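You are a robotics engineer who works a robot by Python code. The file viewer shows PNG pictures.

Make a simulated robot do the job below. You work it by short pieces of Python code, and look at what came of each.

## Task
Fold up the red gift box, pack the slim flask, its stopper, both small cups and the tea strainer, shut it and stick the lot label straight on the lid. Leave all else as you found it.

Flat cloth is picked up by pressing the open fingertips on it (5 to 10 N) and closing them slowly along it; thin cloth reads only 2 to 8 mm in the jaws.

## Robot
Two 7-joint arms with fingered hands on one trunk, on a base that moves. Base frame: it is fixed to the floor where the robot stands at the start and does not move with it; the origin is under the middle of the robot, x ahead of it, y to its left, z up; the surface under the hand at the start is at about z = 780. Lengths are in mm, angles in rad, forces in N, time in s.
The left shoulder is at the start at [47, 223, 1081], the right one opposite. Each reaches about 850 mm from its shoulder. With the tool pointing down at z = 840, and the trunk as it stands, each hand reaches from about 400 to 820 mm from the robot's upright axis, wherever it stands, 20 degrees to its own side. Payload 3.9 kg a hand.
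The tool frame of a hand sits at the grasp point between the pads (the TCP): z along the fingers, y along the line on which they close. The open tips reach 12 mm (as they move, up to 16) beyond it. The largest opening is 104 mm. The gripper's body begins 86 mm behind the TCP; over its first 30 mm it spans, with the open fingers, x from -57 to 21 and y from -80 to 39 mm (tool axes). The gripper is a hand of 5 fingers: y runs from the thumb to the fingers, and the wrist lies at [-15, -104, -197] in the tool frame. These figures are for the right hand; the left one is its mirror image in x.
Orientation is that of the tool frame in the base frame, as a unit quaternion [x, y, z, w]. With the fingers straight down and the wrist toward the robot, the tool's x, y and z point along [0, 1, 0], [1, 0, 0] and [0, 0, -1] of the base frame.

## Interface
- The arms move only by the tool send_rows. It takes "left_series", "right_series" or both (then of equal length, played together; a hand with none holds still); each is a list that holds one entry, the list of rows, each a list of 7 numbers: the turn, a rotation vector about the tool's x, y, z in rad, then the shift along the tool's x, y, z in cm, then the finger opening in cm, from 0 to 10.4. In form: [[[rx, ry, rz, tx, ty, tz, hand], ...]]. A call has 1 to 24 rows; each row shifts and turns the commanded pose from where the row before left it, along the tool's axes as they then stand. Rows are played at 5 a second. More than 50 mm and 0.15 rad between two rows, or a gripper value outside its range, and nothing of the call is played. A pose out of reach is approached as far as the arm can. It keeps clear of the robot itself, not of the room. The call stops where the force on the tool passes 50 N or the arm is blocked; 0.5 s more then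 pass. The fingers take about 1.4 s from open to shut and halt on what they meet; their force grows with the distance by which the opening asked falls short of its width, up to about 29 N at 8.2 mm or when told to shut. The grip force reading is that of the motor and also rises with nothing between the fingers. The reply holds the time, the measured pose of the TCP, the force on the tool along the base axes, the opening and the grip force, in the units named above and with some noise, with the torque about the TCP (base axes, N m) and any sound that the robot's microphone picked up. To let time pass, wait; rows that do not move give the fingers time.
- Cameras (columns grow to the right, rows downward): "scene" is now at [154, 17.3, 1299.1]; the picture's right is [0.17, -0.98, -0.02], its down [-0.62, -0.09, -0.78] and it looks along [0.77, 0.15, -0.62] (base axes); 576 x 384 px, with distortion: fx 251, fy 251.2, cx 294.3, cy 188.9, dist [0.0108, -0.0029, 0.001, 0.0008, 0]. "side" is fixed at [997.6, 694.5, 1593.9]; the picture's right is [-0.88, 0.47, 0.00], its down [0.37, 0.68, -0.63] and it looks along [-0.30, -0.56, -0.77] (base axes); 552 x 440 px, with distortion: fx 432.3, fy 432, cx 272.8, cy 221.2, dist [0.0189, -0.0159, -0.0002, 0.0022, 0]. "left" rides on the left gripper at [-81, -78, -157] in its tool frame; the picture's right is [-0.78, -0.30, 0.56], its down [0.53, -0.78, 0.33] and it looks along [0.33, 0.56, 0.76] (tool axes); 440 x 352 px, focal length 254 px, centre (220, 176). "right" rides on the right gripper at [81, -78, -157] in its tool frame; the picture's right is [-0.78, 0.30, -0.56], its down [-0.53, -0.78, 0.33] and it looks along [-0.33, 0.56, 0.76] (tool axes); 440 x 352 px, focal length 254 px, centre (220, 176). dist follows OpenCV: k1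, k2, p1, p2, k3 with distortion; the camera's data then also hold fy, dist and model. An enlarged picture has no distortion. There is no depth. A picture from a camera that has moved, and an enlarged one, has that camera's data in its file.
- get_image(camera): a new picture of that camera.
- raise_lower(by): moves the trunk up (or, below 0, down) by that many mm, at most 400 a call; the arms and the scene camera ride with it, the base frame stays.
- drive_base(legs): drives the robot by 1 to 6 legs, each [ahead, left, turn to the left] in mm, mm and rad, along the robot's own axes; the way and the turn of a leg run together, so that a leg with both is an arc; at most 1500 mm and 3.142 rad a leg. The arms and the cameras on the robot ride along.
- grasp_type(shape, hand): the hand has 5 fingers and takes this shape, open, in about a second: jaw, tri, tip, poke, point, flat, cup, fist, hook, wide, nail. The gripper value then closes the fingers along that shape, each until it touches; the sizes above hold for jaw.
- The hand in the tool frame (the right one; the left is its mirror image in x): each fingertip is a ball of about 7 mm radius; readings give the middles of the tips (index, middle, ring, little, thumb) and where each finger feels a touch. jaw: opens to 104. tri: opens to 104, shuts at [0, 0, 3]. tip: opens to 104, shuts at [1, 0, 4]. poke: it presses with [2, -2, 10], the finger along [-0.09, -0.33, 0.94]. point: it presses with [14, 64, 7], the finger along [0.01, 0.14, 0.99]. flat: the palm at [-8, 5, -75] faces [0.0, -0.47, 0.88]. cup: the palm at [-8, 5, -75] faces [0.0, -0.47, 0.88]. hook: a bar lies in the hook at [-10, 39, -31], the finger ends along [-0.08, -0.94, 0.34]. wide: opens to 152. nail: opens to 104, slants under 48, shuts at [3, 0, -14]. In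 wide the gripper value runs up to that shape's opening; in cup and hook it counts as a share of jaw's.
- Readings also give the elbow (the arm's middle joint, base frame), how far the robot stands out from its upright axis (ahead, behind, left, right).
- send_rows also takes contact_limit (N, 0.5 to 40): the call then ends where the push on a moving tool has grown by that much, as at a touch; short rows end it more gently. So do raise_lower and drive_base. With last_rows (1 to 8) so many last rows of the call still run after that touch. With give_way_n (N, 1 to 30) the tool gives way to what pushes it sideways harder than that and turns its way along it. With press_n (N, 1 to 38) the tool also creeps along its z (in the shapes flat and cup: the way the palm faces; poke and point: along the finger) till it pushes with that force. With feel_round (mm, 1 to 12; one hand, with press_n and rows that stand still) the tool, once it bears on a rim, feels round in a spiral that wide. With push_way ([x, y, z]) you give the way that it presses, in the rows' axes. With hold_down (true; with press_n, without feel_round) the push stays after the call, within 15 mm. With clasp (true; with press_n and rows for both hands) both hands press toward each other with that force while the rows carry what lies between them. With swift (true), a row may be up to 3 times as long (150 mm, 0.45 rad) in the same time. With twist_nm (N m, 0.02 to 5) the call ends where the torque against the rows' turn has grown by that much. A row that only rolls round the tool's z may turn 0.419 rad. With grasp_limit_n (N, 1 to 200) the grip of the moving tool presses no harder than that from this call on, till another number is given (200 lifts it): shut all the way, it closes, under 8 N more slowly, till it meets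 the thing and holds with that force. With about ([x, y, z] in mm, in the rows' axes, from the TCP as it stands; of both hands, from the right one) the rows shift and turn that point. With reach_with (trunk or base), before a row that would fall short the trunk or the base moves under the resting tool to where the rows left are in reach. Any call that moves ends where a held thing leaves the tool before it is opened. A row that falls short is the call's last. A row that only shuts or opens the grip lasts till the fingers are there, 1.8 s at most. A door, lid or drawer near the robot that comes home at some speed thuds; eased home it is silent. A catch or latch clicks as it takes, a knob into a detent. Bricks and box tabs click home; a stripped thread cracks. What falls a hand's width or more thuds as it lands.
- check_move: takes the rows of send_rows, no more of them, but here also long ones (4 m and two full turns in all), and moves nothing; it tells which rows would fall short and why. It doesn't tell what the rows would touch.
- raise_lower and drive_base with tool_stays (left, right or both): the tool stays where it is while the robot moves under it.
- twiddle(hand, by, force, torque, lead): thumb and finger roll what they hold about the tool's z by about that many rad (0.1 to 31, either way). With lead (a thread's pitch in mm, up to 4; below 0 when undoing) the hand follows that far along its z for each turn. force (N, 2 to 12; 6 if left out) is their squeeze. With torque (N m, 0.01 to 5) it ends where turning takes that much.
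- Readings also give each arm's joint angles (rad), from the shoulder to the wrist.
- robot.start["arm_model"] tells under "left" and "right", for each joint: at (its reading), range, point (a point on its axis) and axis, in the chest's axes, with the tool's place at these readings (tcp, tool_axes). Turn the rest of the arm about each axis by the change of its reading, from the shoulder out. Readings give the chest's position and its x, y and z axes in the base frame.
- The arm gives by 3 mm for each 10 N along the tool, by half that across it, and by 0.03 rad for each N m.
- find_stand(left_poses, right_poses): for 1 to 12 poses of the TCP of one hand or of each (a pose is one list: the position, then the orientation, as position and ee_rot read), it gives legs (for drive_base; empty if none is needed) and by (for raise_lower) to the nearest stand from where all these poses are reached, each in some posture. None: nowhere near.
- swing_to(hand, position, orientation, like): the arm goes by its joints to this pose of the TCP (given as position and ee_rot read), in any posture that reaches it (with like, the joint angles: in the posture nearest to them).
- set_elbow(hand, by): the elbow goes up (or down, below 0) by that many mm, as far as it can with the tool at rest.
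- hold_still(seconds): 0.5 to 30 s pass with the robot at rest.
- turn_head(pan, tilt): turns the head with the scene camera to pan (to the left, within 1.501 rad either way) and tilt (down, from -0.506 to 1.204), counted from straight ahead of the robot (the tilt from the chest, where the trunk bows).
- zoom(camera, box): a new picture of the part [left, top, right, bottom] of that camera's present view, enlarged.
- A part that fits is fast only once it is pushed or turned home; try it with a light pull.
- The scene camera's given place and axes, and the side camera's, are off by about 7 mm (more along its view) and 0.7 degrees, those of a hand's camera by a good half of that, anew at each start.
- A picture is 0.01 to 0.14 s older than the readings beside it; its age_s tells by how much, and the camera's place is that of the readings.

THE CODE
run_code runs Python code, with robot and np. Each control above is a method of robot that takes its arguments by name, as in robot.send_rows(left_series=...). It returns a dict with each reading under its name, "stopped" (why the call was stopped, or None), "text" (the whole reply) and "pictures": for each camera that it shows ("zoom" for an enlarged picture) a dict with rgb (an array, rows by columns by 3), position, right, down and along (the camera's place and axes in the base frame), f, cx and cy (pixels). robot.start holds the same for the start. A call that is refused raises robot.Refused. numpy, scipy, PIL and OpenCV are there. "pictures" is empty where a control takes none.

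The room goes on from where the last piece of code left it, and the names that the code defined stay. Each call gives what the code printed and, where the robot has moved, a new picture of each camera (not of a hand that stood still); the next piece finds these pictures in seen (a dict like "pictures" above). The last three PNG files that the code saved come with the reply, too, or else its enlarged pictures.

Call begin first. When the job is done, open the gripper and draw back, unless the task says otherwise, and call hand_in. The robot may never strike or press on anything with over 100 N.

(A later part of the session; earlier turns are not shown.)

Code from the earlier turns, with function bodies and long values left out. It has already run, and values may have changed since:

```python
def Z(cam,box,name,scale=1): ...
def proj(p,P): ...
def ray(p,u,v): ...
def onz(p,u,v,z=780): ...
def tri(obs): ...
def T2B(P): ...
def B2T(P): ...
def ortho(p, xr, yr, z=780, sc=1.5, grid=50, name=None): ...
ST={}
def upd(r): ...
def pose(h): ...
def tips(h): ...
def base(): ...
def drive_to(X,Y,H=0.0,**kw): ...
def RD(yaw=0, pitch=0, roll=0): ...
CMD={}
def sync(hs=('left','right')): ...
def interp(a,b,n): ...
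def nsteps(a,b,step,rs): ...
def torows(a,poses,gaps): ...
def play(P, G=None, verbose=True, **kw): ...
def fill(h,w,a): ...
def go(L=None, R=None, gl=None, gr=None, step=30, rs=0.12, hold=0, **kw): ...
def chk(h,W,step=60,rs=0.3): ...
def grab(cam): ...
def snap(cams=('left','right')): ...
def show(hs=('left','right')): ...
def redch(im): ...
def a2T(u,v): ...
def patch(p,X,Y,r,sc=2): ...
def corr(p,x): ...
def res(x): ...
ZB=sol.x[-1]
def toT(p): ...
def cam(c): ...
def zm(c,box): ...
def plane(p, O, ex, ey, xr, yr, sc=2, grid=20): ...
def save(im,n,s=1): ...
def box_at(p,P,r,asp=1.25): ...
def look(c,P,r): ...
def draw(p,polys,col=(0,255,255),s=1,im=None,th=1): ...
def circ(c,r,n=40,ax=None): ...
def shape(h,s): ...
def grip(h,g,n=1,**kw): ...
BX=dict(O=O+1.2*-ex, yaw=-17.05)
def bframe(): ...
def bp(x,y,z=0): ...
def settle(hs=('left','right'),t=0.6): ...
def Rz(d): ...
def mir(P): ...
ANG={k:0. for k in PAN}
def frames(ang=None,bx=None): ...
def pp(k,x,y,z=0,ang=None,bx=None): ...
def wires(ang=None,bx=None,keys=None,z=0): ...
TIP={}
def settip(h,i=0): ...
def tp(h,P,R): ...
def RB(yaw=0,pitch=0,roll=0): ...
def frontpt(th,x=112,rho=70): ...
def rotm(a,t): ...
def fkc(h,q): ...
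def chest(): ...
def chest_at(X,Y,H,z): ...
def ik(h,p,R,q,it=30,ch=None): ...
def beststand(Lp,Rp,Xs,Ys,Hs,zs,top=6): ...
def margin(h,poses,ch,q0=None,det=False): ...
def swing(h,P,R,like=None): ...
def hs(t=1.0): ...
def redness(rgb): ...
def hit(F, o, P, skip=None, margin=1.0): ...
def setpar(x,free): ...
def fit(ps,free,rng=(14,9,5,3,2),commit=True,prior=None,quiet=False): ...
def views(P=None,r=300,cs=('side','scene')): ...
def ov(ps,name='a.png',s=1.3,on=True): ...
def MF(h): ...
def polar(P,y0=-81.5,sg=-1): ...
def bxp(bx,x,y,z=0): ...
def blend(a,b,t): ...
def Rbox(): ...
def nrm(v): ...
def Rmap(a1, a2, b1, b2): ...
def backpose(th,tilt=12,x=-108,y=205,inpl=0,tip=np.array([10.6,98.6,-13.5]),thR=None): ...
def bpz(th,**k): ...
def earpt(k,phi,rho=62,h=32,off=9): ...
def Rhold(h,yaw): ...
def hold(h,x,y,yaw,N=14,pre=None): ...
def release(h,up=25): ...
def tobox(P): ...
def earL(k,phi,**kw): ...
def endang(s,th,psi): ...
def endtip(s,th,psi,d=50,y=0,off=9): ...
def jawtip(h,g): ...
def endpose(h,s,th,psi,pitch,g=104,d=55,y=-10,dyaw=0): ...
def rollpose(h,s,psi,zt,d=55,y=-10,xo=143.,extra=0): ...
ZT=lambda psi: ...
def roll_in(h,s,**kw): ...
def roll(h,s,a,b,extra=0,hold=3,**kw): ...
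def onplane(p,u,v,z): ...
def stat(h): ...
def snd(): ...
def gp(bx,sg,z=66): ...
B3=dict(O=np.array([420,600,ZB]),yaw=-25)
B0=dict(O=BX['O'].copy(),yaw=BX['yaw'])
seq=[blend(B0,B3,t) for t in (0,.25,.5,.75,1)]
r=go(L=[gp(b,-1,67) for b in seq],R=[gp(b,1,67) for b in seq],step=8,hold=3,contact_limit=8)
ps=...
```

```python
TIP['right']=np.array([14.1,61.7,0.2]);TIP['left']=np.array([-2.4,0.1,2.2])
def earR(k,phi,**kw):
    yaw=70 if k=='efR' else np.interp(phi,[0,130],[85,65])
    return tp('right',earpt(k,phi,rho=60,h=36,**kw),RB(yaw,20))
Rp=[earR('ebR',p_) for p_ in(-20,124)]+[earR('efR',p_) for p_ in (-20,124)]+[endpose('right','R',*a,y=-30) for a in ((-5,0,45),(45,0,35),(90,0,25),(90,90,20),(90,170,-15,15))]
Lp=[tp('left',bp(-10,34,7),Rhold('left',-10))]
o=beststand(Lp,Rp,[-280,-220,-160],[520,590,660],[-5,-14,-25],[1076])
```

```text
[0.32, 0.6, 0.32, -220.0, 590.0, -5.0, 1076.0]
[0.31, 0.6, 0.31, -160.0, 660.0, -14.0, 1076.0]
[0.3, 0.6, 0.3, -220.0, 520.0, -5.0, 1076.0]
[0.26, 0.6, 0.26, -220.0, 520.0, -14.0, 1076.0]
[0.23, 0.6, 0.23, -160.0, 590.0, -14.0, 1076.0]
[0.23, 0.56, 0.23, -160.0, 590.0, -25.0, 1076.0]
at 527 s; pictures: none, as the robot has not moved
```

```python
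go(L=(bp(-130,-190,170),RB(-5,0)),R=(bp(250,-120,160),RB(40,10)),verbose=False)
drive_to(-210,590,np.radians(-8),tool_stays='both'); upd(robot.turn_head(pan=-0.1,tilt=0.55))
shape('left','poke');shape('right','point'); settle(); show(); settip('left');settip('right'); print(TIP)
chk('left',[tp('left',bp(-10,34,110),Rhold('left',-10)),tp('left',bp(-10,34,7),Rhold('left',-10))])
Re=RB(85,20)
chk('right',[tp('right',bp(280,20,110),Re),tp('right',bp(260,118,70),Re),tp('right',bp(230,118,40),Re)]+[earR('ebR',p_) for p_ in(-20,30,80,124)]+[tp('right',bp(250,-120,110),RB(70,20))]+[earR('efR',p_) for p_ in (-20,50,124)]);
```

```text
base [-213.   586.2   -0.1] None
L p [302.4 799.5 953.4] y [0.86, -0.5, 0.0] z [-0.0, -0.0, -1.0] F [ 0.7  0.5 -0.4] gap 0.0 gf 0.0 elb [  58. 1060.  984.] q [1.08, 1.04, -0.48, 2.04, 1.26, -1.56, 0.35]
R p [205.  424.8 945. ] y [0.95, 0.26, 0.17] z [0.17, 0.04, -0.98] F [ 0.   0.4 -0.3] gap 96.0 gf 0.1 elb [  7. 126. 961.] q [1.21, 0.72, -0.8, 2.38, 0.89, -1.66, 0.87]
  >> None ['left_mean force: [0.11, 0.18, -0.05]', 'right_mean force: [0.11, -0.06, 0.19]']
{'left': array([-1.5,  1.1,  2.4]), 'right': array([14.5, 63. , -1.1])}
left every row is in reach
left fingertips at the last pose, as now bent (base frame): [[639.0, 390.0, 791.0], [641.0, 416.0, 836.0], [652.0, 430.0, 841.0], [662.0, 440.0, 846.0], [629.0, 406.0, 832.0]]
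right every row is in reach
right fingertips at the last pose, as now bent (base frame): [[513.0, 358.0, 822.0], [445.0, 302.0, 852.0], [448.0, 286.0, 855.0], [451.0, 274.0, 858.0], [476.0, 346.0, 836.0]]
at 538 s; pictures: scene, right, left, side
```

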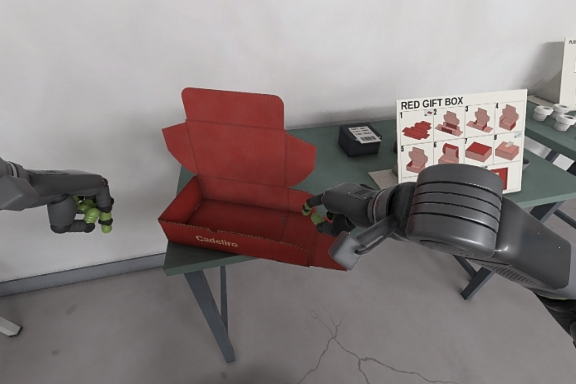

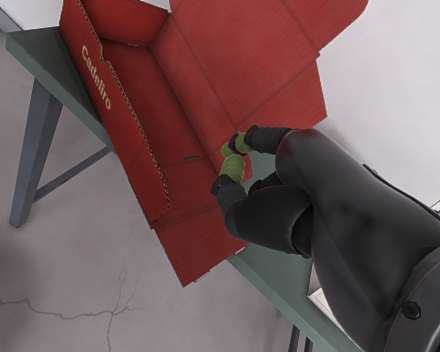

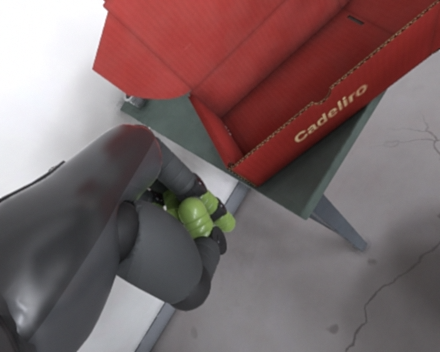

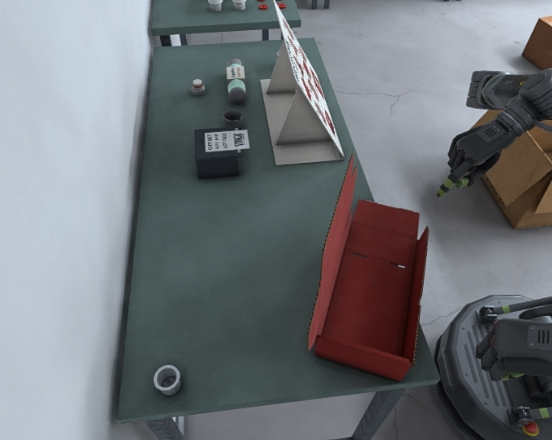

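```python
hold('left',-10,34,-10,N=10,pre=[tp('left',bp(-10,20,130),Rhold('left',-10))])
go(R=[tp('right',bp(280,20,110),Re),tp('right',bp(260,118,70),Re),tp('right',bp(230,118,40),Re)],hold=1,verbose=False)
r=go(R=earR('ebR',-22),contact_limit=4,step=15); print(tobox(tips('right')[0]))
def foldear(k):
  for a in ((-5,10,25,45),(60,75,90),(100,112,126),(110,90,70,55)):
    r=go(R=[earR(k,t) for t in a],hold=3,step=10,contact_limit=5,verbose=False)
    print(a[-1],tobox(tips('right')[0]),MF('right'),MF('left'),ST.get('right_touch'),r['stopped'],snd())
    if r['stopped']: break
if not r['stopped']: foldear('ebR')
go(R=(CMD['right'][0]+Rbox()@[45,-10,40],None),hold=2,verbose=False)
ANG['ebR']=90
ps=views(bp(0,0,110),r=260); fit(ps,['X','Y','yaw','back','lid','front'],rng=(8,4,3))
qs=[look('scene',bp(131,0,40),100),look('right',bp(131,0,40),100),look('side',bp(131,0,40),100)]; ov(qs,s=1); print(tobox(tips('left')[0]))
```

```text
L p [453.5 595.8 792.7] y [0.77, -0.54, 0.34] z [0.22, -0.27, -0.94] F [-1.1  1.5  9.9] gap 0.0 gf 0.1 elb [109. 906. 873.] q [0.94, 0.46, -0.72, 1.47, 0.78, -0.85, 0.15]
  >> None ['left_mean force: [-0.24, 0.99, 8.04]', 'left_still pressing with: 10', 'left_touch: [[-2.1, 3.2, 10.2], -, -, -, -]', 'right_mean force: [0.0, -0.11, 0.18]']
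R p [428.4 330.1 794. ] y [0.47, 0.81, 0.35] z [0.17, 0.3, -0.94] F [-0.3 -0.  -0.4] gap 96.0 gf 0.0 elb [ 55. 200. 933.] q [1.18, 0.44, -0.67, 0.82, 1.69, -1.21, -1.21]
  >> None ['left_still pressing with: 10', 'left_touch: [[-0.9, 6.4, 10.8], -, -, -, -]']
[182.8 113.6  31.9]
45 [178.8  46.6  33.1] [0.7, -0.6, 0.2] [0.9, 0.8, 9.4] [[18.7, 67.8, 5.3], None, None, None, None] None []
90 [139.1  25.4  38.8] [-0.2, -0.6, 0.1] [1.2, -0.8, 10.2] [[18.6, 67.9, 5.4], None, None, None, None] None []
126 [100.2  30.9  39. ] [-0.5, -0.6, 0.1] [1.1, -0.9, 10.1] [[10.6, 69.4, 4.7], None, None, None, None] None []
55 [171.2  42.   38. ] [0.1, -0.2, -0.0] [1.1, -0.7, 10.2] [[10.6, 69.4, 4.7], None, None, None, None] None []
fit n 614 med 0.34 O [420.8 600.8 784.9] yaw -24.67 tilt [0 0] {'back': (85.6, 7), 'lid': (0.4, 5), 'front': (86.3, 66)}
[-7.  35.2  3. ]
at 566 s; pictures: scene, right, left, side, a.png
```

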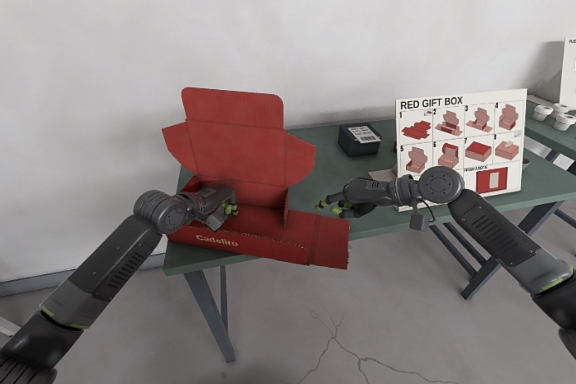

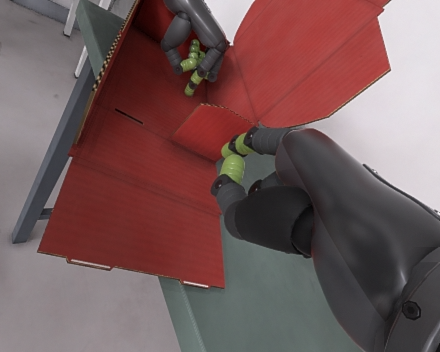

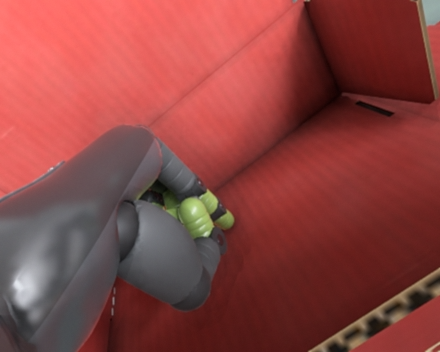

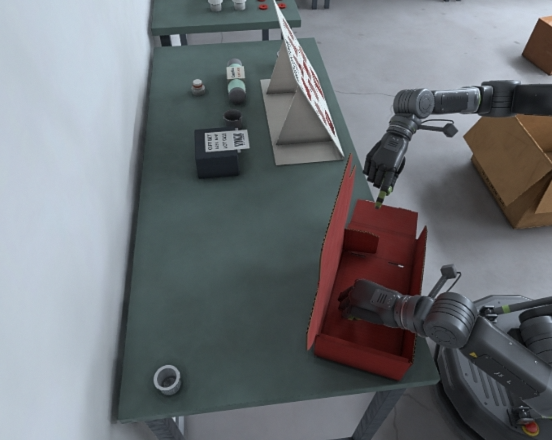

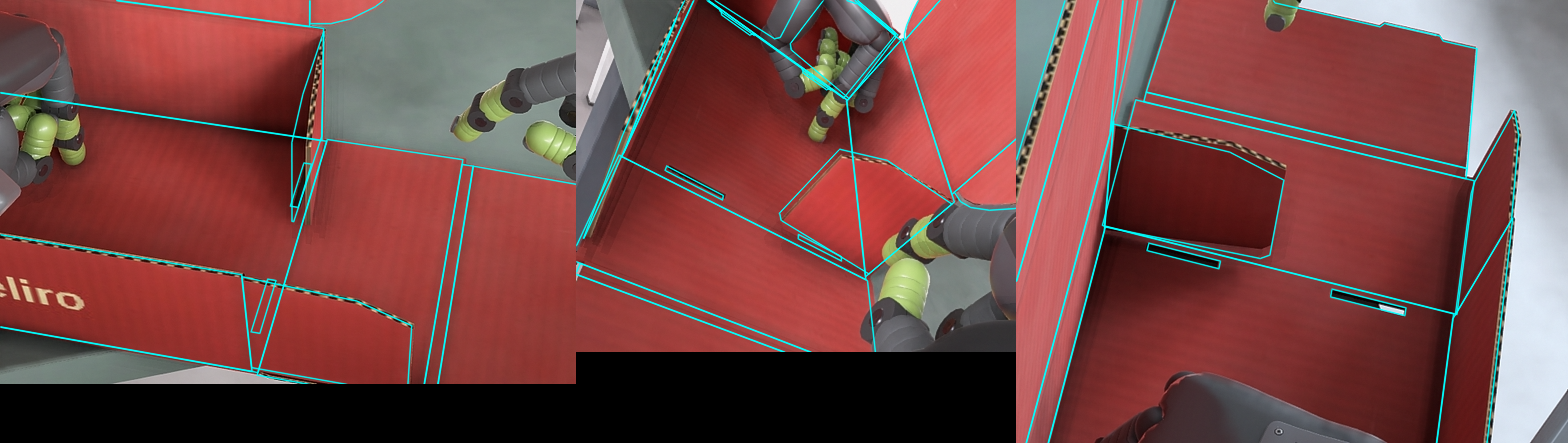

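```python
go(R=earR('ebR',65),step=15,contact_limit=4,verbose=False)
for a in ((80,95,110,122,135),(120,100,80,62)):
    r=go(R=[earR('ebR',t) for t in a],hold=4,step=10,contact_limit=5,verbose=False)
    print(a[-1],tobox(tips('right')[0]),MF('right'),r['stopped'],snd())
    if r['stopped']: break
Re=RB(70,20)
go(R=[(CMD['right'][0]+Rbox()@[70,-10,60],None),tp('right',bp(260,-120,125),Re),tp('right',bp(230,-122,45),Re),earR('efR',-24)],hold=1,verbose=False); print(tobox(tips('right')[0]))
for a in ((-5,10,25,45),(60,75,90),(100,112,122,130),(110,90,70,55)):
    r=go(R=[earR('efR',t) for t in a],hold=4,step=10,contact_limit=5,verbose=False)
    print(a[-1],tobox(tips('right')[0]),MF('right'),MF('left'),r['stopped'],snd())
    if r['stopped']: break
go(R=(CMD['right'][0]+Rbox()@[60,0,50],None),hold=2,verbose=False)
ANG['efR']=90
ps=views(bp(0,0,110),r=260); fit(ps,['X','Y','yaw','back','lid','front'],rng=(8,4,3))
qs=[look('scene',bp(131,0,40),100),look('right',bp(131,0,40),100),look('side',bp(131,0,40),100)]; ov(qs,s=1); print(tobox(tips('left')[0]))
```

```text
135 [94.7 32.6 37. ] [-0.9, -1.0, -0.2] None []
62 [164.7  36.   37.6] [0.0, 0.0, -0.3] None []
[ 181.1 -117.7   32.4]
45 [178.  -46.3  34.8] [-1.3, -0.2, -0.1] [0.8, -0.4, 9.7] None []
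90 [138.4 -22.6  39. ] [-0.7, -0.7, -0.2] [0.6, -0.5, 10.3] None []
130 [ 96.1 -30.7  36.9] [0.3, -0.9, 0.3] [0.4, -0.5, 10.5] None []
55 [170.3 -40.7  35.4] [-0.1, -0.1, -0.5] [0.5, -0.1, 10.2] None []
fit n 580 med 0.43 O [421.  600.8 784.9] yaw -24.61 tilt [0 0] {'back': (85.5, 5), 'lid': (0.6, 6), 'front': (86.4, 67)}
[-6.8 35.6  2.8]
at 596 s; pictures: scene, right, side, a.png
```

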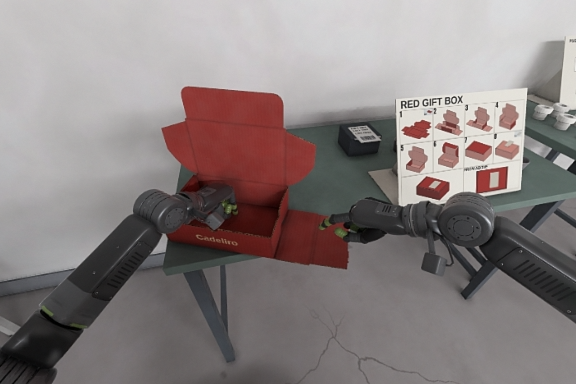

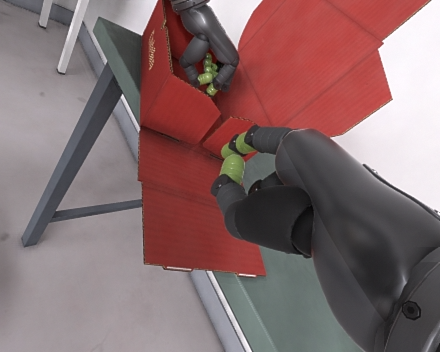

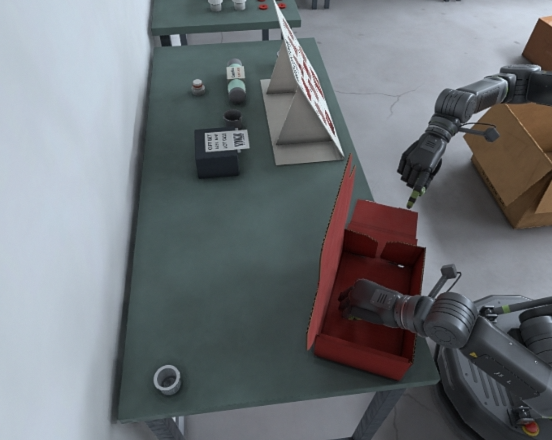

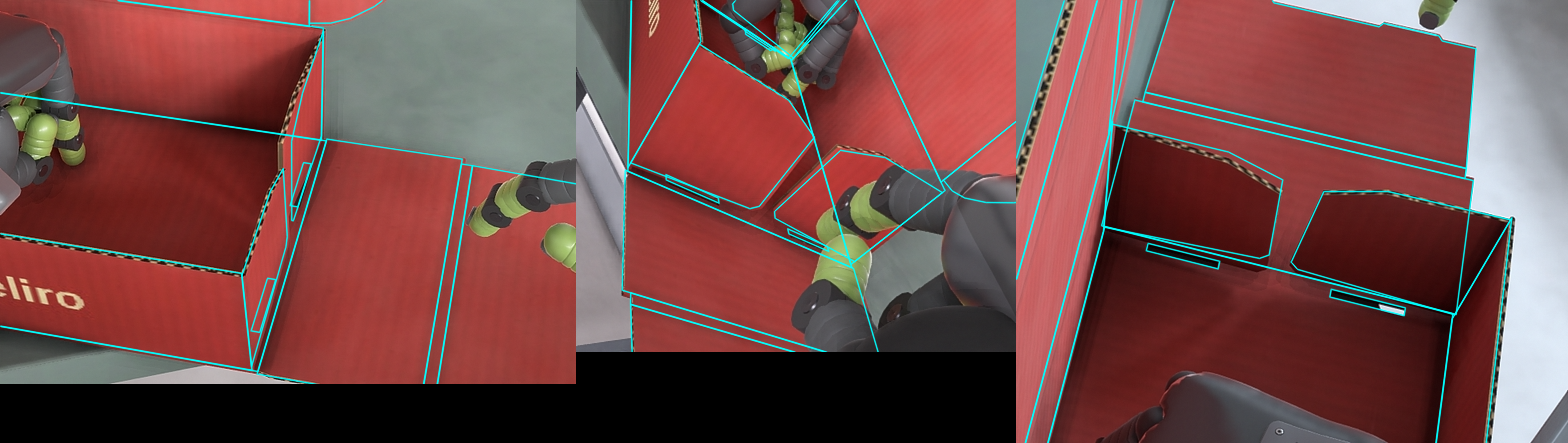

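```python
ANG['ebR']=94
go(R=(CMD['right'][0]+Rbox()@[130,-10,10],None),verbose=False)
shape('right','jaw'); settle(['right']); print(ST['right_fingertips'])
st=endpose('right','R',-12,0,45,y=-36); pre=(st[0]+Rbox()@[75,0,0],st[1])
path=[(pre[0]+[0,0,100],pre[1]),pre,st]+[endpose('right','R',*a,y=y_) for a,y_ in (((20,0,45),-36),((45,0,40),-25),((70,0,35),-10),((90,0,30),-10),((90,30,30),-10),((90,60,30),-10))]+[rollpose('right','R',*a)[0] for a in((90,62),(120,48),(150,36),(180,24.5))]+[endpose('right','R',90,180,-15,10)]
r=chk('right',path)
if 'every row' in r['text']:
    go(R=path[0],hold=1,verbose=False); go(R=pre,contact_limit=4,verbose=False); go(R=st,contact_limit=4,step=15); print([tobox(t) for t in tips('right')],tips('right'))
```

```text
[[5.6, 57.9, 3.6], [-10.1, 58.9, 4.6], [-26.2, 59.7, 0.2], [-42.8, 57.1, -19.4], [-0.2, -60.5, 2.8]]
right every row is in reach
right fingertips at the last pose, as now bent (base frame): [[548.0, 367.0, 797.0], [560.0, 355.0, 796.0], [573.0, 345.0, 799.0], [586.0, 335.0, 818.0], [470.0, 284.0, 829.0]]
R p [255.9 329.8 703.3] y [0.3, 0.64, 0.7] z [0.3, 0.64, -0.71] F [ 0.5 -1.2 -0.2] gap 101.2 gf 0.2 elb [-116.  138.  845.] q [0.51, 0.73, -0.52, 1.27, 2.33, -1.1, -1.72]
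  >> None ['left_still pressing with: 10', 'left_touch: [[-0.6, 5.4, 10.2], -, -, -, -]']
[array([271.5, -42.6, -43.4]), array([270.1, -26.9, -43.4]), array([272.6,  -8.8, -39.8]), array([288.5,   5.7, -27.7]), array([ 356.2,  -37.3, -126.2])] [[269.2 371.8 741.5]
 [284.  366.4 741.5]
 [299.6 356.6 745.1]
 [306.1 336.2 757.2]
 [238.8 292.5 658.8]]
at 608 s; pictures: scene, right, side
```

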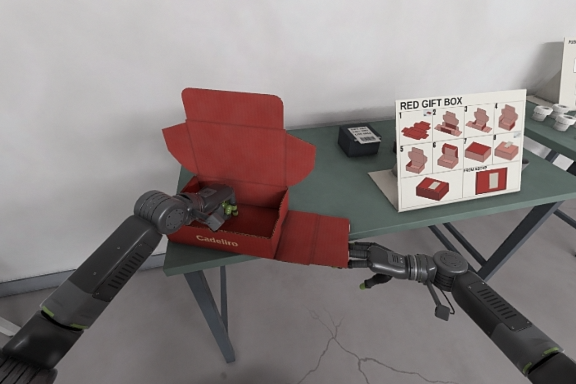

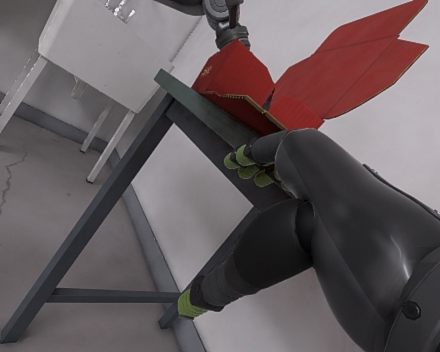

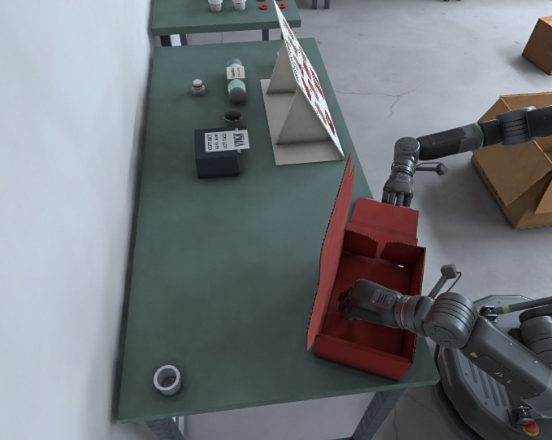

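```python
for a in (((0,0,45,-36),(10,0,45,-36),(20,0,45,-36),(32,0,43,-34),(45,0,40,-28)),((57,0,37,-22),(70,0,35,-16),(80,0,32,-12),(88,0,30,-10)),((90,10,30,-10),(90,20,30,-10),(90,30,30,-10),(90,45,30,-10),(90,60,30,-10))):
    r=go(R=[endpose('right','R',*t[:3],y=t[3]) for t in a],hold=3,step=10,contact_limit=7,verbose=False)
    print(a[-1],tobox(tips('right')[1]),MF('right'),MF('left'),ST.get('right_touch'),r['stopped'],snd())
    if r['stopped']: break
ANG.update(endang('R',90,60))
ps=views(bp(0,0,110),r=260); fit(ps,['X','Y','yaw','back','lid','front'],rng=(8,4,3))
qs=[look('scene',bp(120,0,70),110),look('left',bp(120,0,70),110),look('side',bp(120,0,70),110)]; ov(qs,s=1)
```

```text
(45, 0, 40, -28) [241.3 -16.7  91.9] [-0.6, -0.2, -0.9] [-0.1, 0.3, 10.3] [None, [-11.5, 72.5, -10.8], None, None, None] None []
(88, 0, 30, -10) [146.5   1.1 139.3] [-0.3, -0.9, 0.0] [2.1, -1.1, 9.2] [None, [-10.3, 65.1, 8.2], None, None, None] None []
(90, 60, 30, -10) [ 85.1   1.5 121. ] [-0.9, -1.5, 1.0] [1.4, -0.7, 10.0] [None, [-9.1, 63.1, 10.9], None, None, None] None []
fit n 566 med 0.51 O [418.6 602.6 784.9] yaw -25.11 tilt [0 0] {'back': (85.5, 1), 'lid': (0.2, 7), 'front': (87.2, 63)}
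at 624 s; pictures: scene, right, side, a.png
```

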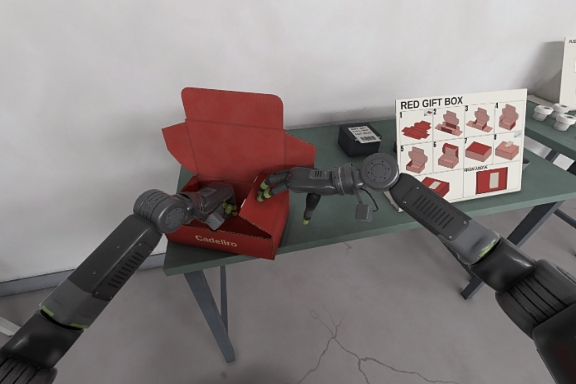

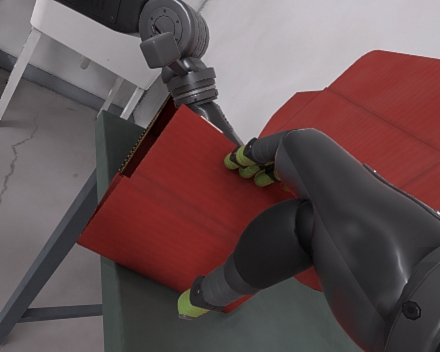

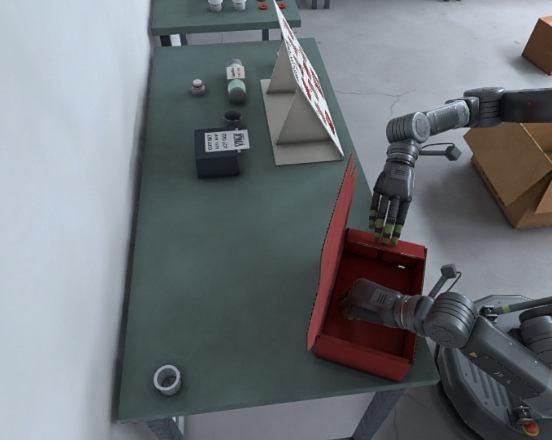

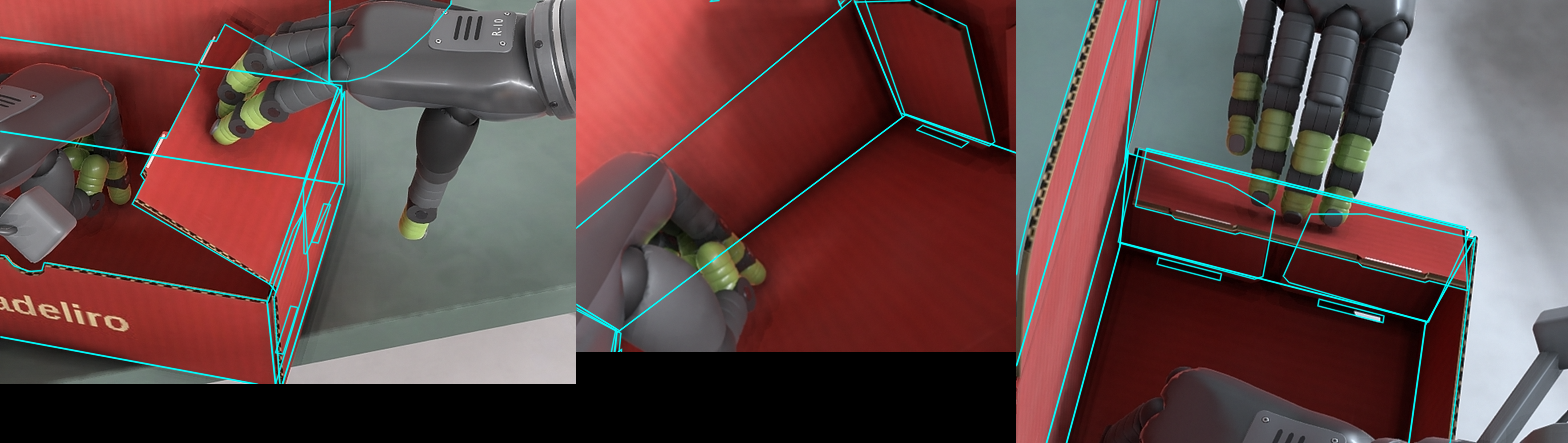

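```python
P,G=roll_in('right','R'); r=play({'right':P+[P[-1]]*2},{'right':G+[G[-1]]*2},contact_limit=8,grasp_limit_n=200,verbose=False); stat('right')
if not r['stopped']:
  for a,b in((78,105),(105,135),(135,162)):
    P,G=roll('right','R',a,b); r=play({'right':P},{'right':G},contact_limit=9,verbose=False); stat('right')
    if r['stopped']: break
ANG.update(endang('R',90,b))
qs=[look('scene',bp(120,0,50),110),look('left',bp(120,0,50),110),look('side',bp(120,0,50),110)]; ov(qs,s=1); print(tobox(CMD['right'][0]))
```

```text
[ 77.6   0.5 104.9] [145.8 -10.   63.2] [-0.9, -1.4, 1.6] gap 65.8 gf 0.0 None []
[71.3  1.4 77.5] [142.5  -9.2  54.5] [0.0, 0.0, 1.5] gap 60.6 gf 0.0 None []
[78.7  1.9 46.7] [140.   -9.1  40.1] [-0.2, -0.8, 2.7] gap 45.9 gf 0.3 None []
[98.8  1.3 31.2] [140.4 -10.8  31.8] [-1.7, -3.6, 4.9] gap 27.6 gf 2.1 None []
[122.6 -10.   34.7]
at 636 s; pictures: scene, right, side, a.png
```

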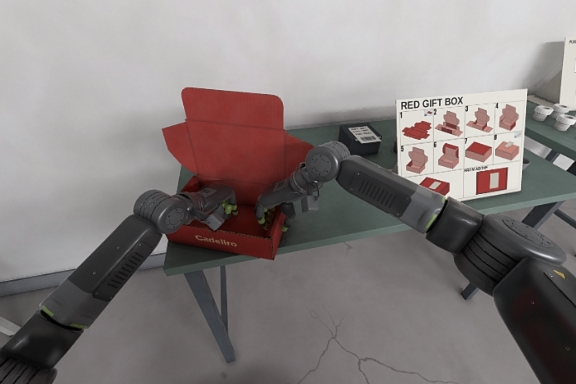

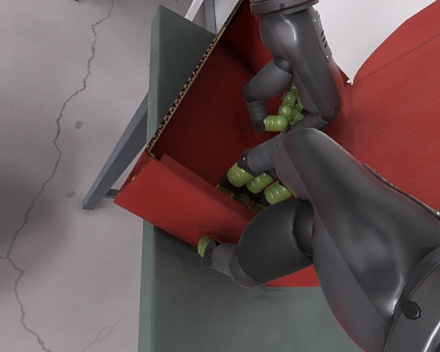

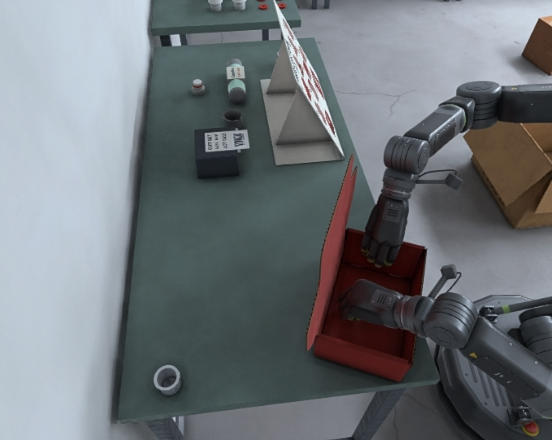

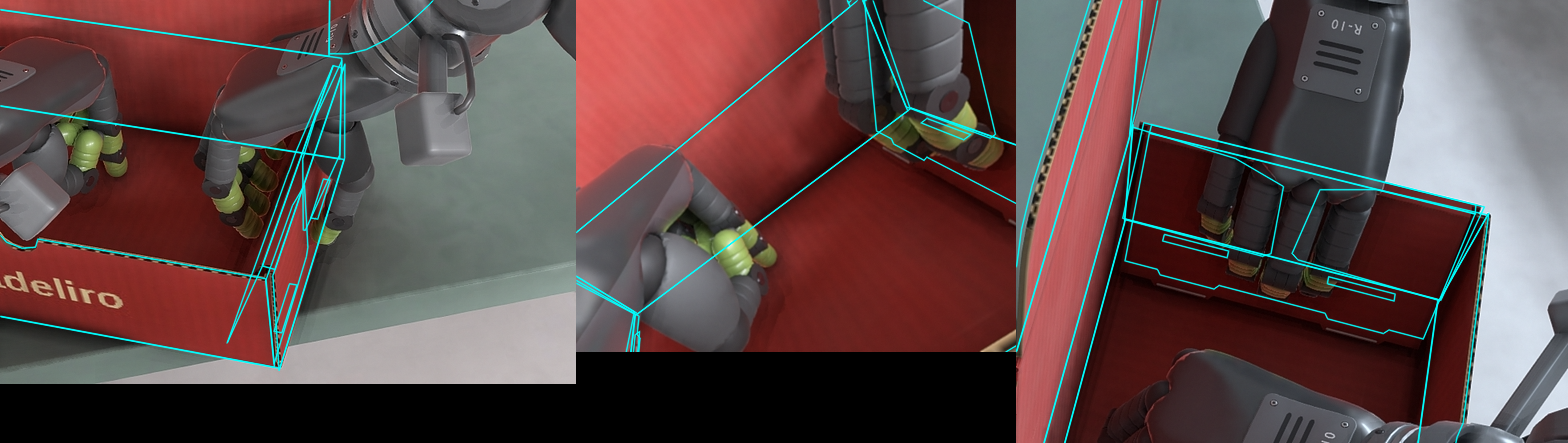

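```python
def pinchpose(s,x,z,pt,y=-10):
    sx=-1 if s=='L' else 1; R=RB(90*sx,pt); return (bp(sx*x,y,z)-R@[0,0,3.5],R)
go(R=pinchpose('R',124.5,31,1),step=2,gr=0,hold=5,verbose=False); stat('right')
for pt in (5,10,15,19):
    xx=143-(ST['right_finger_gap']+10)/2+2
    go(R=pinchpose('R',min(xx,131),31,pt),rs=0.03,hold=4,gr=0,verbose=False); stat('right')
    if ST['right_finger_gap']<11.5: break
if ST['right_finger_gap']<13:
  for pt in (10,3,-4,-10,-15):
    go(R=pinchpose('R',130.5,30,pt),rs=0.03,hold=4,gr=0,verbose=False); stat('right')
qs=[look('left',bp(124,40,5),35),look('side',bp(124,0,20),70),look('right',bp(132,-79,80),25)]; ov(qs,'a.png',s=1,on=False)
```

```text
[105.3   2.7  28.5] [138.4  -9.   29.6] [-3.0, -2.9, 1.4] gap 20.7 gf 29.3 None []
[119.2  -0.4  30.9] [138.4 -11.   30.3] [-0.9, -1.8, -0.1] gap 12.1 gf 28.9 None []
[118.8   1.9  31.7] [137.8  -9.7  30.5] [-2.4, -0.8, 0.2] gap 10.3 gf 28.9 None []
[118.7   0.6  30.4] [137.4  -9.7  30.5] [-2.7, -1.3, 0.0] gap 10.2 gf 28.6 None []
[119.1   0.7  30.8] [137.8  -9.1  30. ] [-0.1, -1.9, 0.2] gap 9.5 gf 29.3 None []
[119.3   2.7  31.8] [138.4  -8.5  31. ] [-0.8, -2.3, 1.8] gap 9.4 gf 28.8 None []
[119.    2.7  30.8] [138.   -8.6  31.9] [0.2, -0.7, 2.0] gap 9.4 gf 29.4 None []
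[118.2   1.7  29.6] [137.5  -9.   32.6] [-1.4, -0.4, 2.4] gap 9.3 gf 28.9 None []
at 650 s; pictures: scene, right, side, a.png
```

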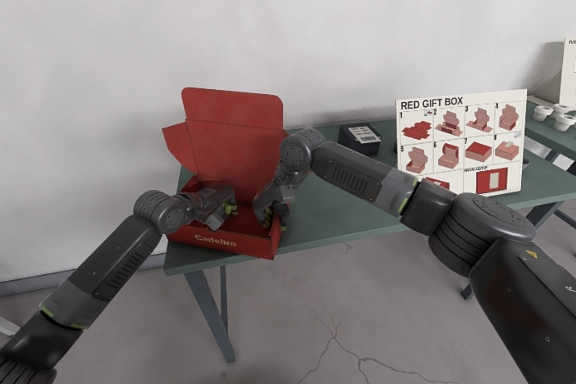

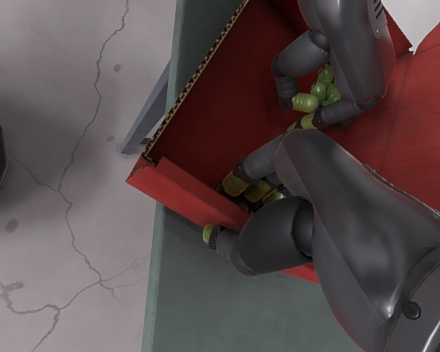

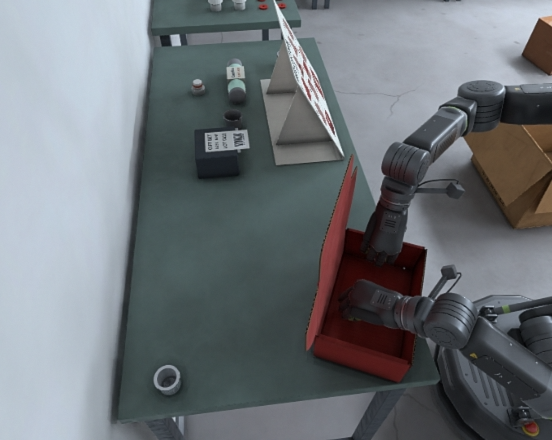

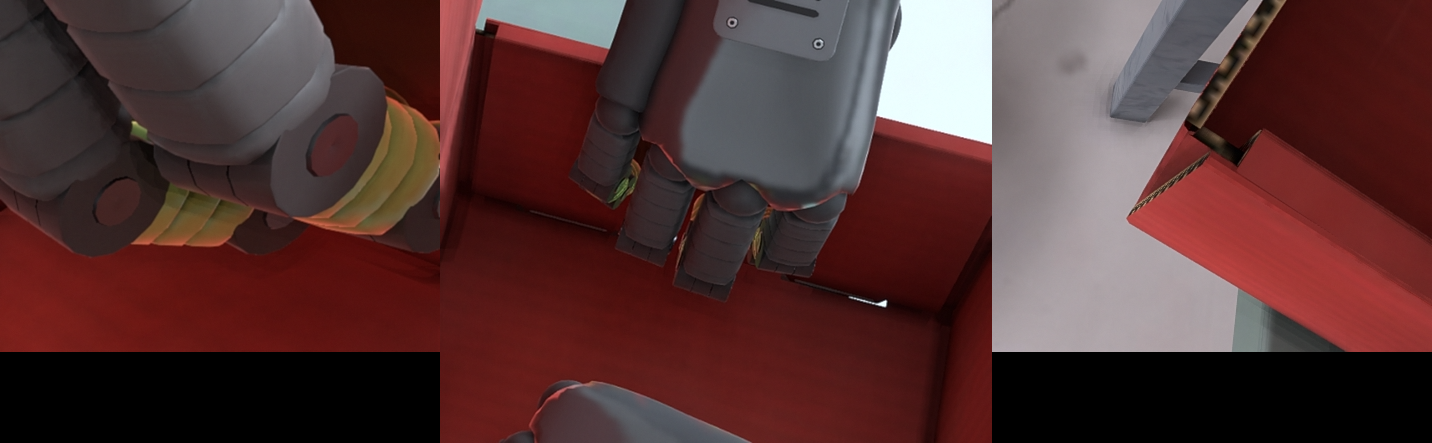

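```python
for x_,z_,pt in ((130,28,-19),(129,27,-23)):
    go(R=pinchpose('R',x_,z_,pt),rs=0.03,hold=4,gr=0,verbose=False); stat('right'); print(ST['right_touch'],ST['right_ft_torque'])
    if snd(): break
qs=[look('side',bp(124,-43,3),25),look('side',bp(124,43,3),25),look('right',bp(132,-79,80),20)]; ov(qs,'a.png',s=1,on=False)
qs=[look('scene',bp(130,-79,75),20),look('side',bp(130,79,75),20),look('side',bp(130,-79,75),20)]; ov(qs,'b.png',s=1,on=False)
```

```text
[117.2   0.9  29. ] [137.2  -8.9  32.9] [-2.1, -0.8, 4.8] gap 9.8 gf 28.5 None ['heard: click, click']
[[6.1, 4.8, 4.1], [-13.8, 6.4, 6.8], [-28.2, 3.1, -2.6], None, [-0.1, -5.8, 0.1]] [0.36, -0.34, 0.09]
at 651 s; pictures: scene, right, side, a.png, b.png
```

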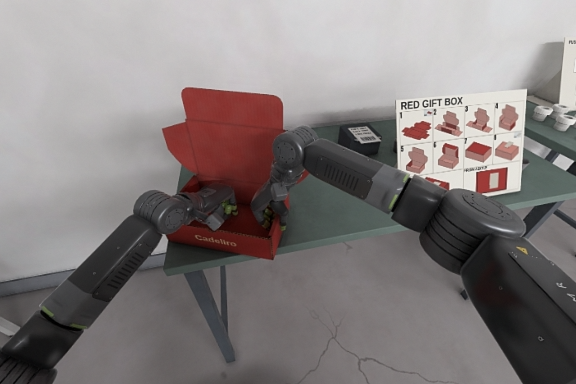

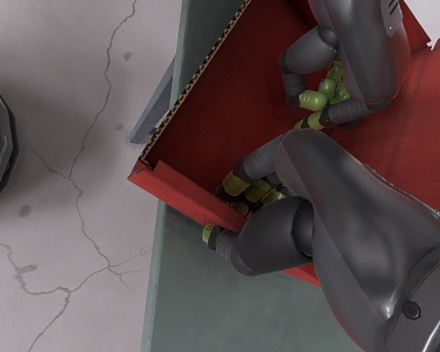

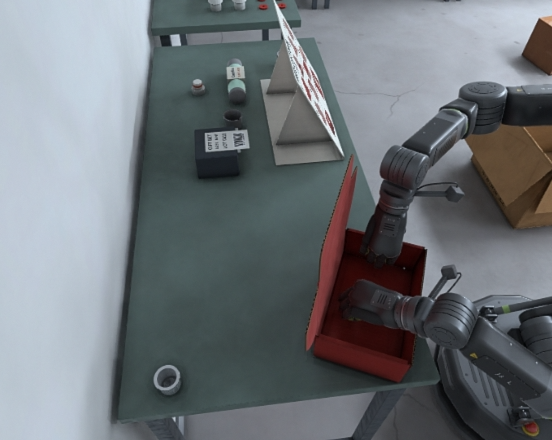

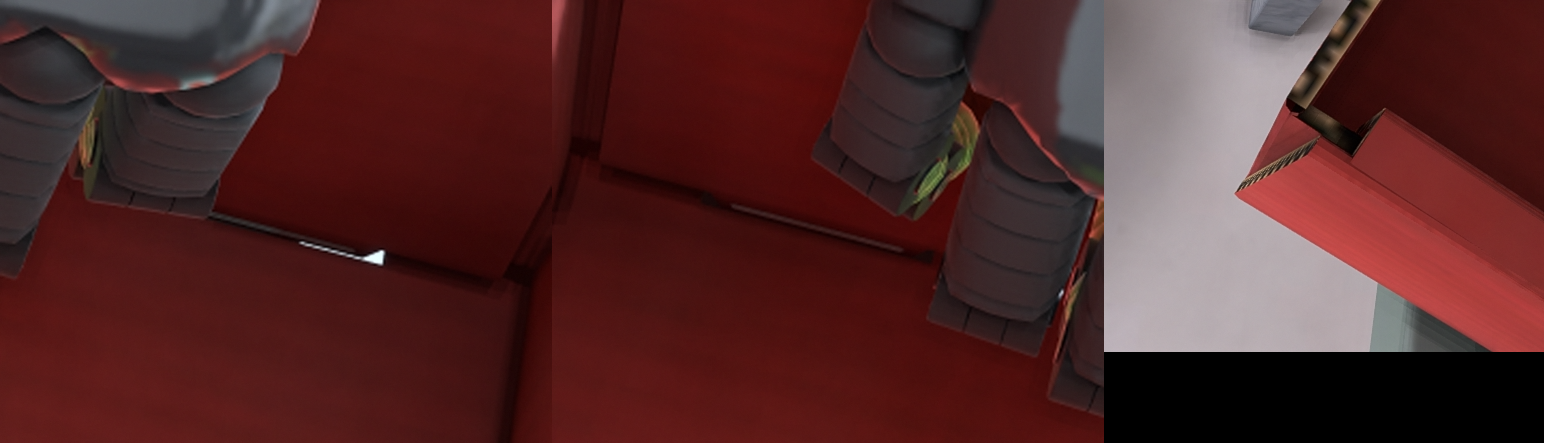

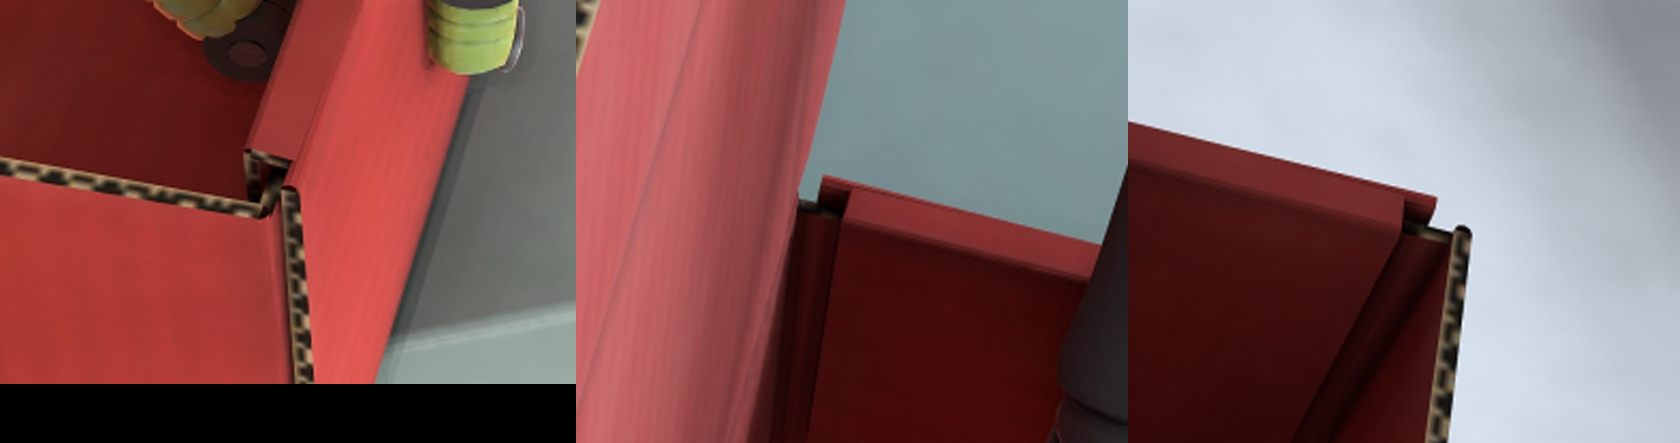

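```python
grip('right',30,5,verbose=False); stat('right')
go(R=pinchpose('R',130,38,0),hold=1,verbose=False); go(R=pinchpose('R',130,115,0),step=15,verbose=False); print(snd())
shape('right','poke'); settle(['right']); settip('right')
ANG.update(endR=90,stripR=90,inR=90,efR=90,ebR=90)
ps=views(bp(0,0,110),r=260); fit(ps,['X','Y','yaw','back','lid','front'],rng=(8,4,3))
Rq=Rhold('right',60)
go(R=tp('right',bp(129.5,0,102),Rq),hold=2,verbose=False); go(R=tp('right',bp(129.5,0,80),Rq),contact_limit=3,step=8); z0=tobox(tips('right')[0])
play({'right':[CMD['right']]*8},press_n=12); print(z0,tobox(tips('right')[0]),snd())
qs=[look('side',bp(124,-43,3),25),look('side',bp(124,43,3),25),look('scene',bp(130,-40,75),50)]; ov(qs,'a.png',s=1,on=False)
release('right'); print(snd())
```

```text
[107.2   1.8  20.7] [149.1  -9.5  36.5] [-0.4, -0.1, 0.4] gap 30.9 gf 0.1 None ['heard: click, click, click, click']
[]
fit n 542 med 0.34 O [419.9 603.6 784.9] yaw -25.51 tilt [0 0] {'back': (85.5, 1), 'lid': (0.5, 5), 'front': (87.1, 62)}
R p [363.  484.3 874. ] y [0.78, 0.54, 0.32] z [0.21, 0.26, -0.94] F [-0.9  1.   1.2] gap 0.0 gf 0.1 elb [ 38. 155. 962.] q [1.29, 0.61, -1.13, 1.72, 1.07, -0.83, 0.31]
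  >> stopped in row 3 (right hand): the force on the tool changed by as much as was asked; the commanded pose now lies on the row's line, as far along as the tool got ['left_still pressing with: 10', 'left_touch: [[-0.9, 5.0, 10.2], -, -, -, -]', 'right_touch: [[-0.2, 0.0, 10.2], -, -, -, -]', "stopped in row 3 (right hand): the force on the tool changed by as much as was asked; the commanded pose now lies on the row's line, as far along as the tool got"]
R p [362.4 486.1 873.2] y [0.77, 0.54, 0.34] z [0.22, 0.27, -0.94] F [-1.6  0.7 11.9] gap 0.0 gf 0.0 elb [ 36. 153. 961.] q [1.28, 0.61, -1.13, 1.72, 1.07, -0.81, 0.31]
  >> None ['left_mean force: [1.29, 0.81, 9.62]', 'left_still pressing with: 10', 'left_touch: [[-0.8, 5.1, 10.2], -, -, -, -]', 'right_mean force: [-0.71, 0.54, 9.86]', 'right_touch: [[-2.5, 3.2, 9.8], -, -, -, -]']
[129.2  -1.8  87.3] [128.1  -3.5  86.2] []
[]
at 668 s; pictures: scene, right, side, a.png
```

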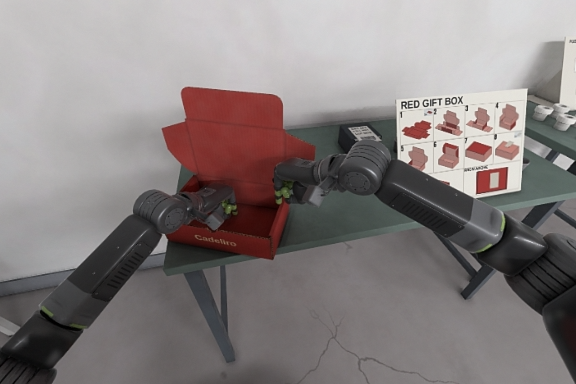

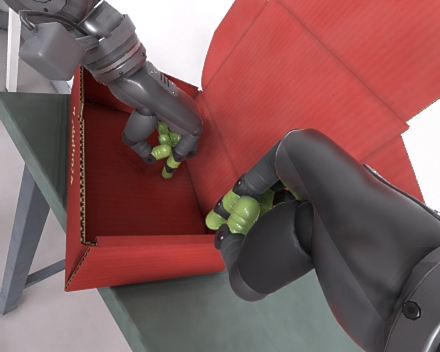

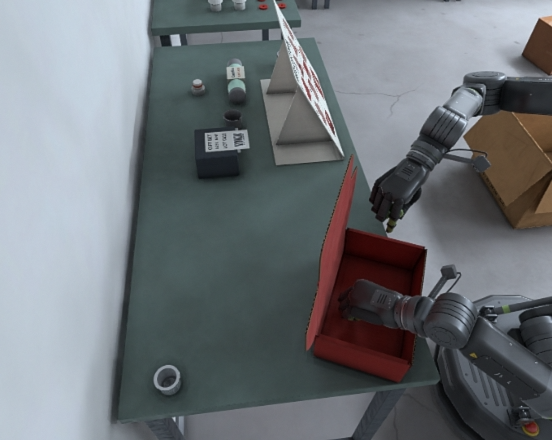

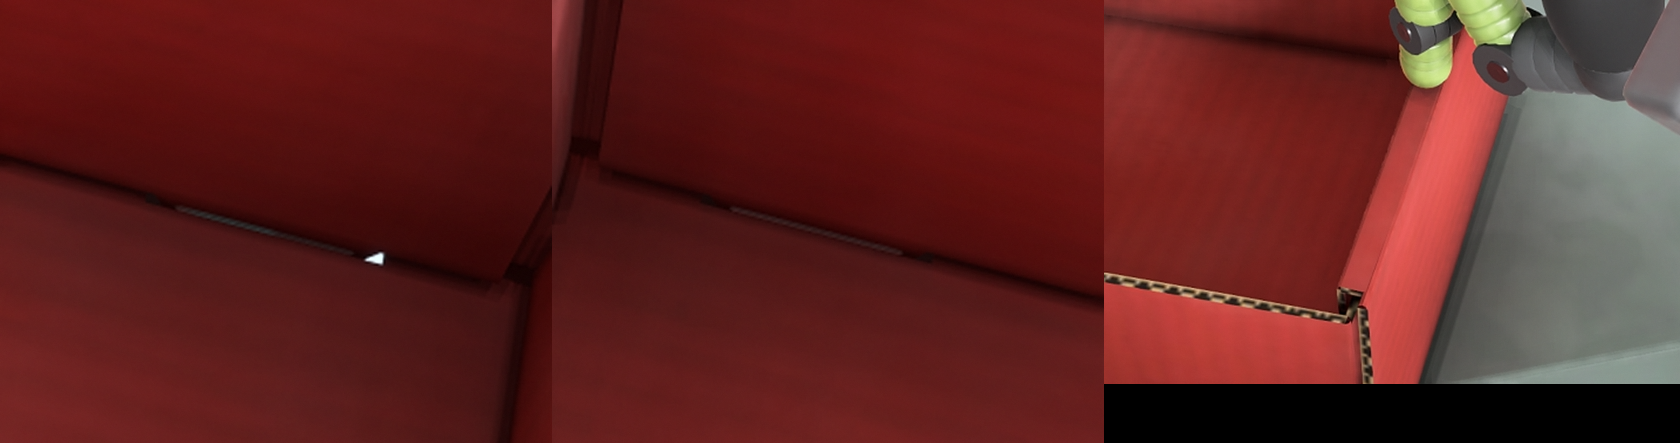

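```python
release('left'); go(L=[tp('left',bp(-10,34,100),Rhold('left',-10)),(bp(-100,-90,160),RB(0,0,-10))],R=(bp(110,-100,160),RB(0,0,10)),hold=1,verbose=False)
drive_to(-240,640,np.radians(-10),tool_stays='both'); upd(robot.turn_head(pan=0.05,tilt=0.55))
shape('left','tip');shape('right','tip'); settle()
def gp(bx,sg,z=67): return (bxp(bx,sg*82,-85,z),RD(bx['yaw'],0,18*sg))
B4=dict(O=np.array([435,560,ZB]),yaw=0)
ps=views(bp(0,0,110),r=260); fit(ps,['X','Y','yaw','back','lid','front'],rng=(6,3))
go(L=gp(BX,-1,135),R=gp(BX,1,135),gl=40,gr=40,hold=3,verbose=False)
r=chk('left',[gp(b,-1) for b in (BX,B4)]);r2=chk('right',[gp(b,1) for b in (BX,B4)])
go(L=gp(BX,-1),R=gp(BX,1),contact_limit=3,step=15,hold=2); ov(ps)
```

```text
base [-239.2  643.5   -0.2] None
fit n 560 med 0.4 O [420.2 603.3 784.9] yaw -25.56 tilt [0 0] {'back': (85.9, 0), 'lid': (0.1, 6), 'front': (86.9, 69)}
left every row is in reach
left fingertips at the last pose, as now bent (base frame): [[582.0, 462.0, 848.0], [563.0, 495.0, 894.0], [567.0, 513.0, 898.0], [571.0, 524.0, 900.0], [530.0, 482.0, 849.0]]
right every row is in reach
right fingertips at the last pose, as now bent (base frame): [[523.0, 311.0, 849.0], [488.0, 297.0, 894.0], [478.0, 282.0, 898.0], [473.0, 271.0, 900.0], [476.0, 329.0, 851.0]]
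L p [376.6 714.4 852.5] y [0.9, -0.43, -0.0] z [-0.13, -0.27, -0.95] F [0.5 0.6 0.7] gap 40.6 gf 0.0 elb [ 93. 994. 908.] q [1.02, 0.62, -0.59, 1.61, 1.03, -1.34, 0.4]
R p [308.5 565.6 850.6] y [0.9, -0.43, -0.0] z [0.13, 0.28, -0.95] F [ 0.5 -0.2  0.1] gap 40.1 gf 0.0 elb [ 50. 282. 960.] q [1.34, 0.33, -1.23, 1.78, 0.6, -1.57, 1.64]
  >> None ['left_mean force: [-0.21, -0.02, 0.17]', 'right_mean force: [-0.2, -0.09, 0.15]']
at 688 s; pictures: scene, right, left, side, a.png
```

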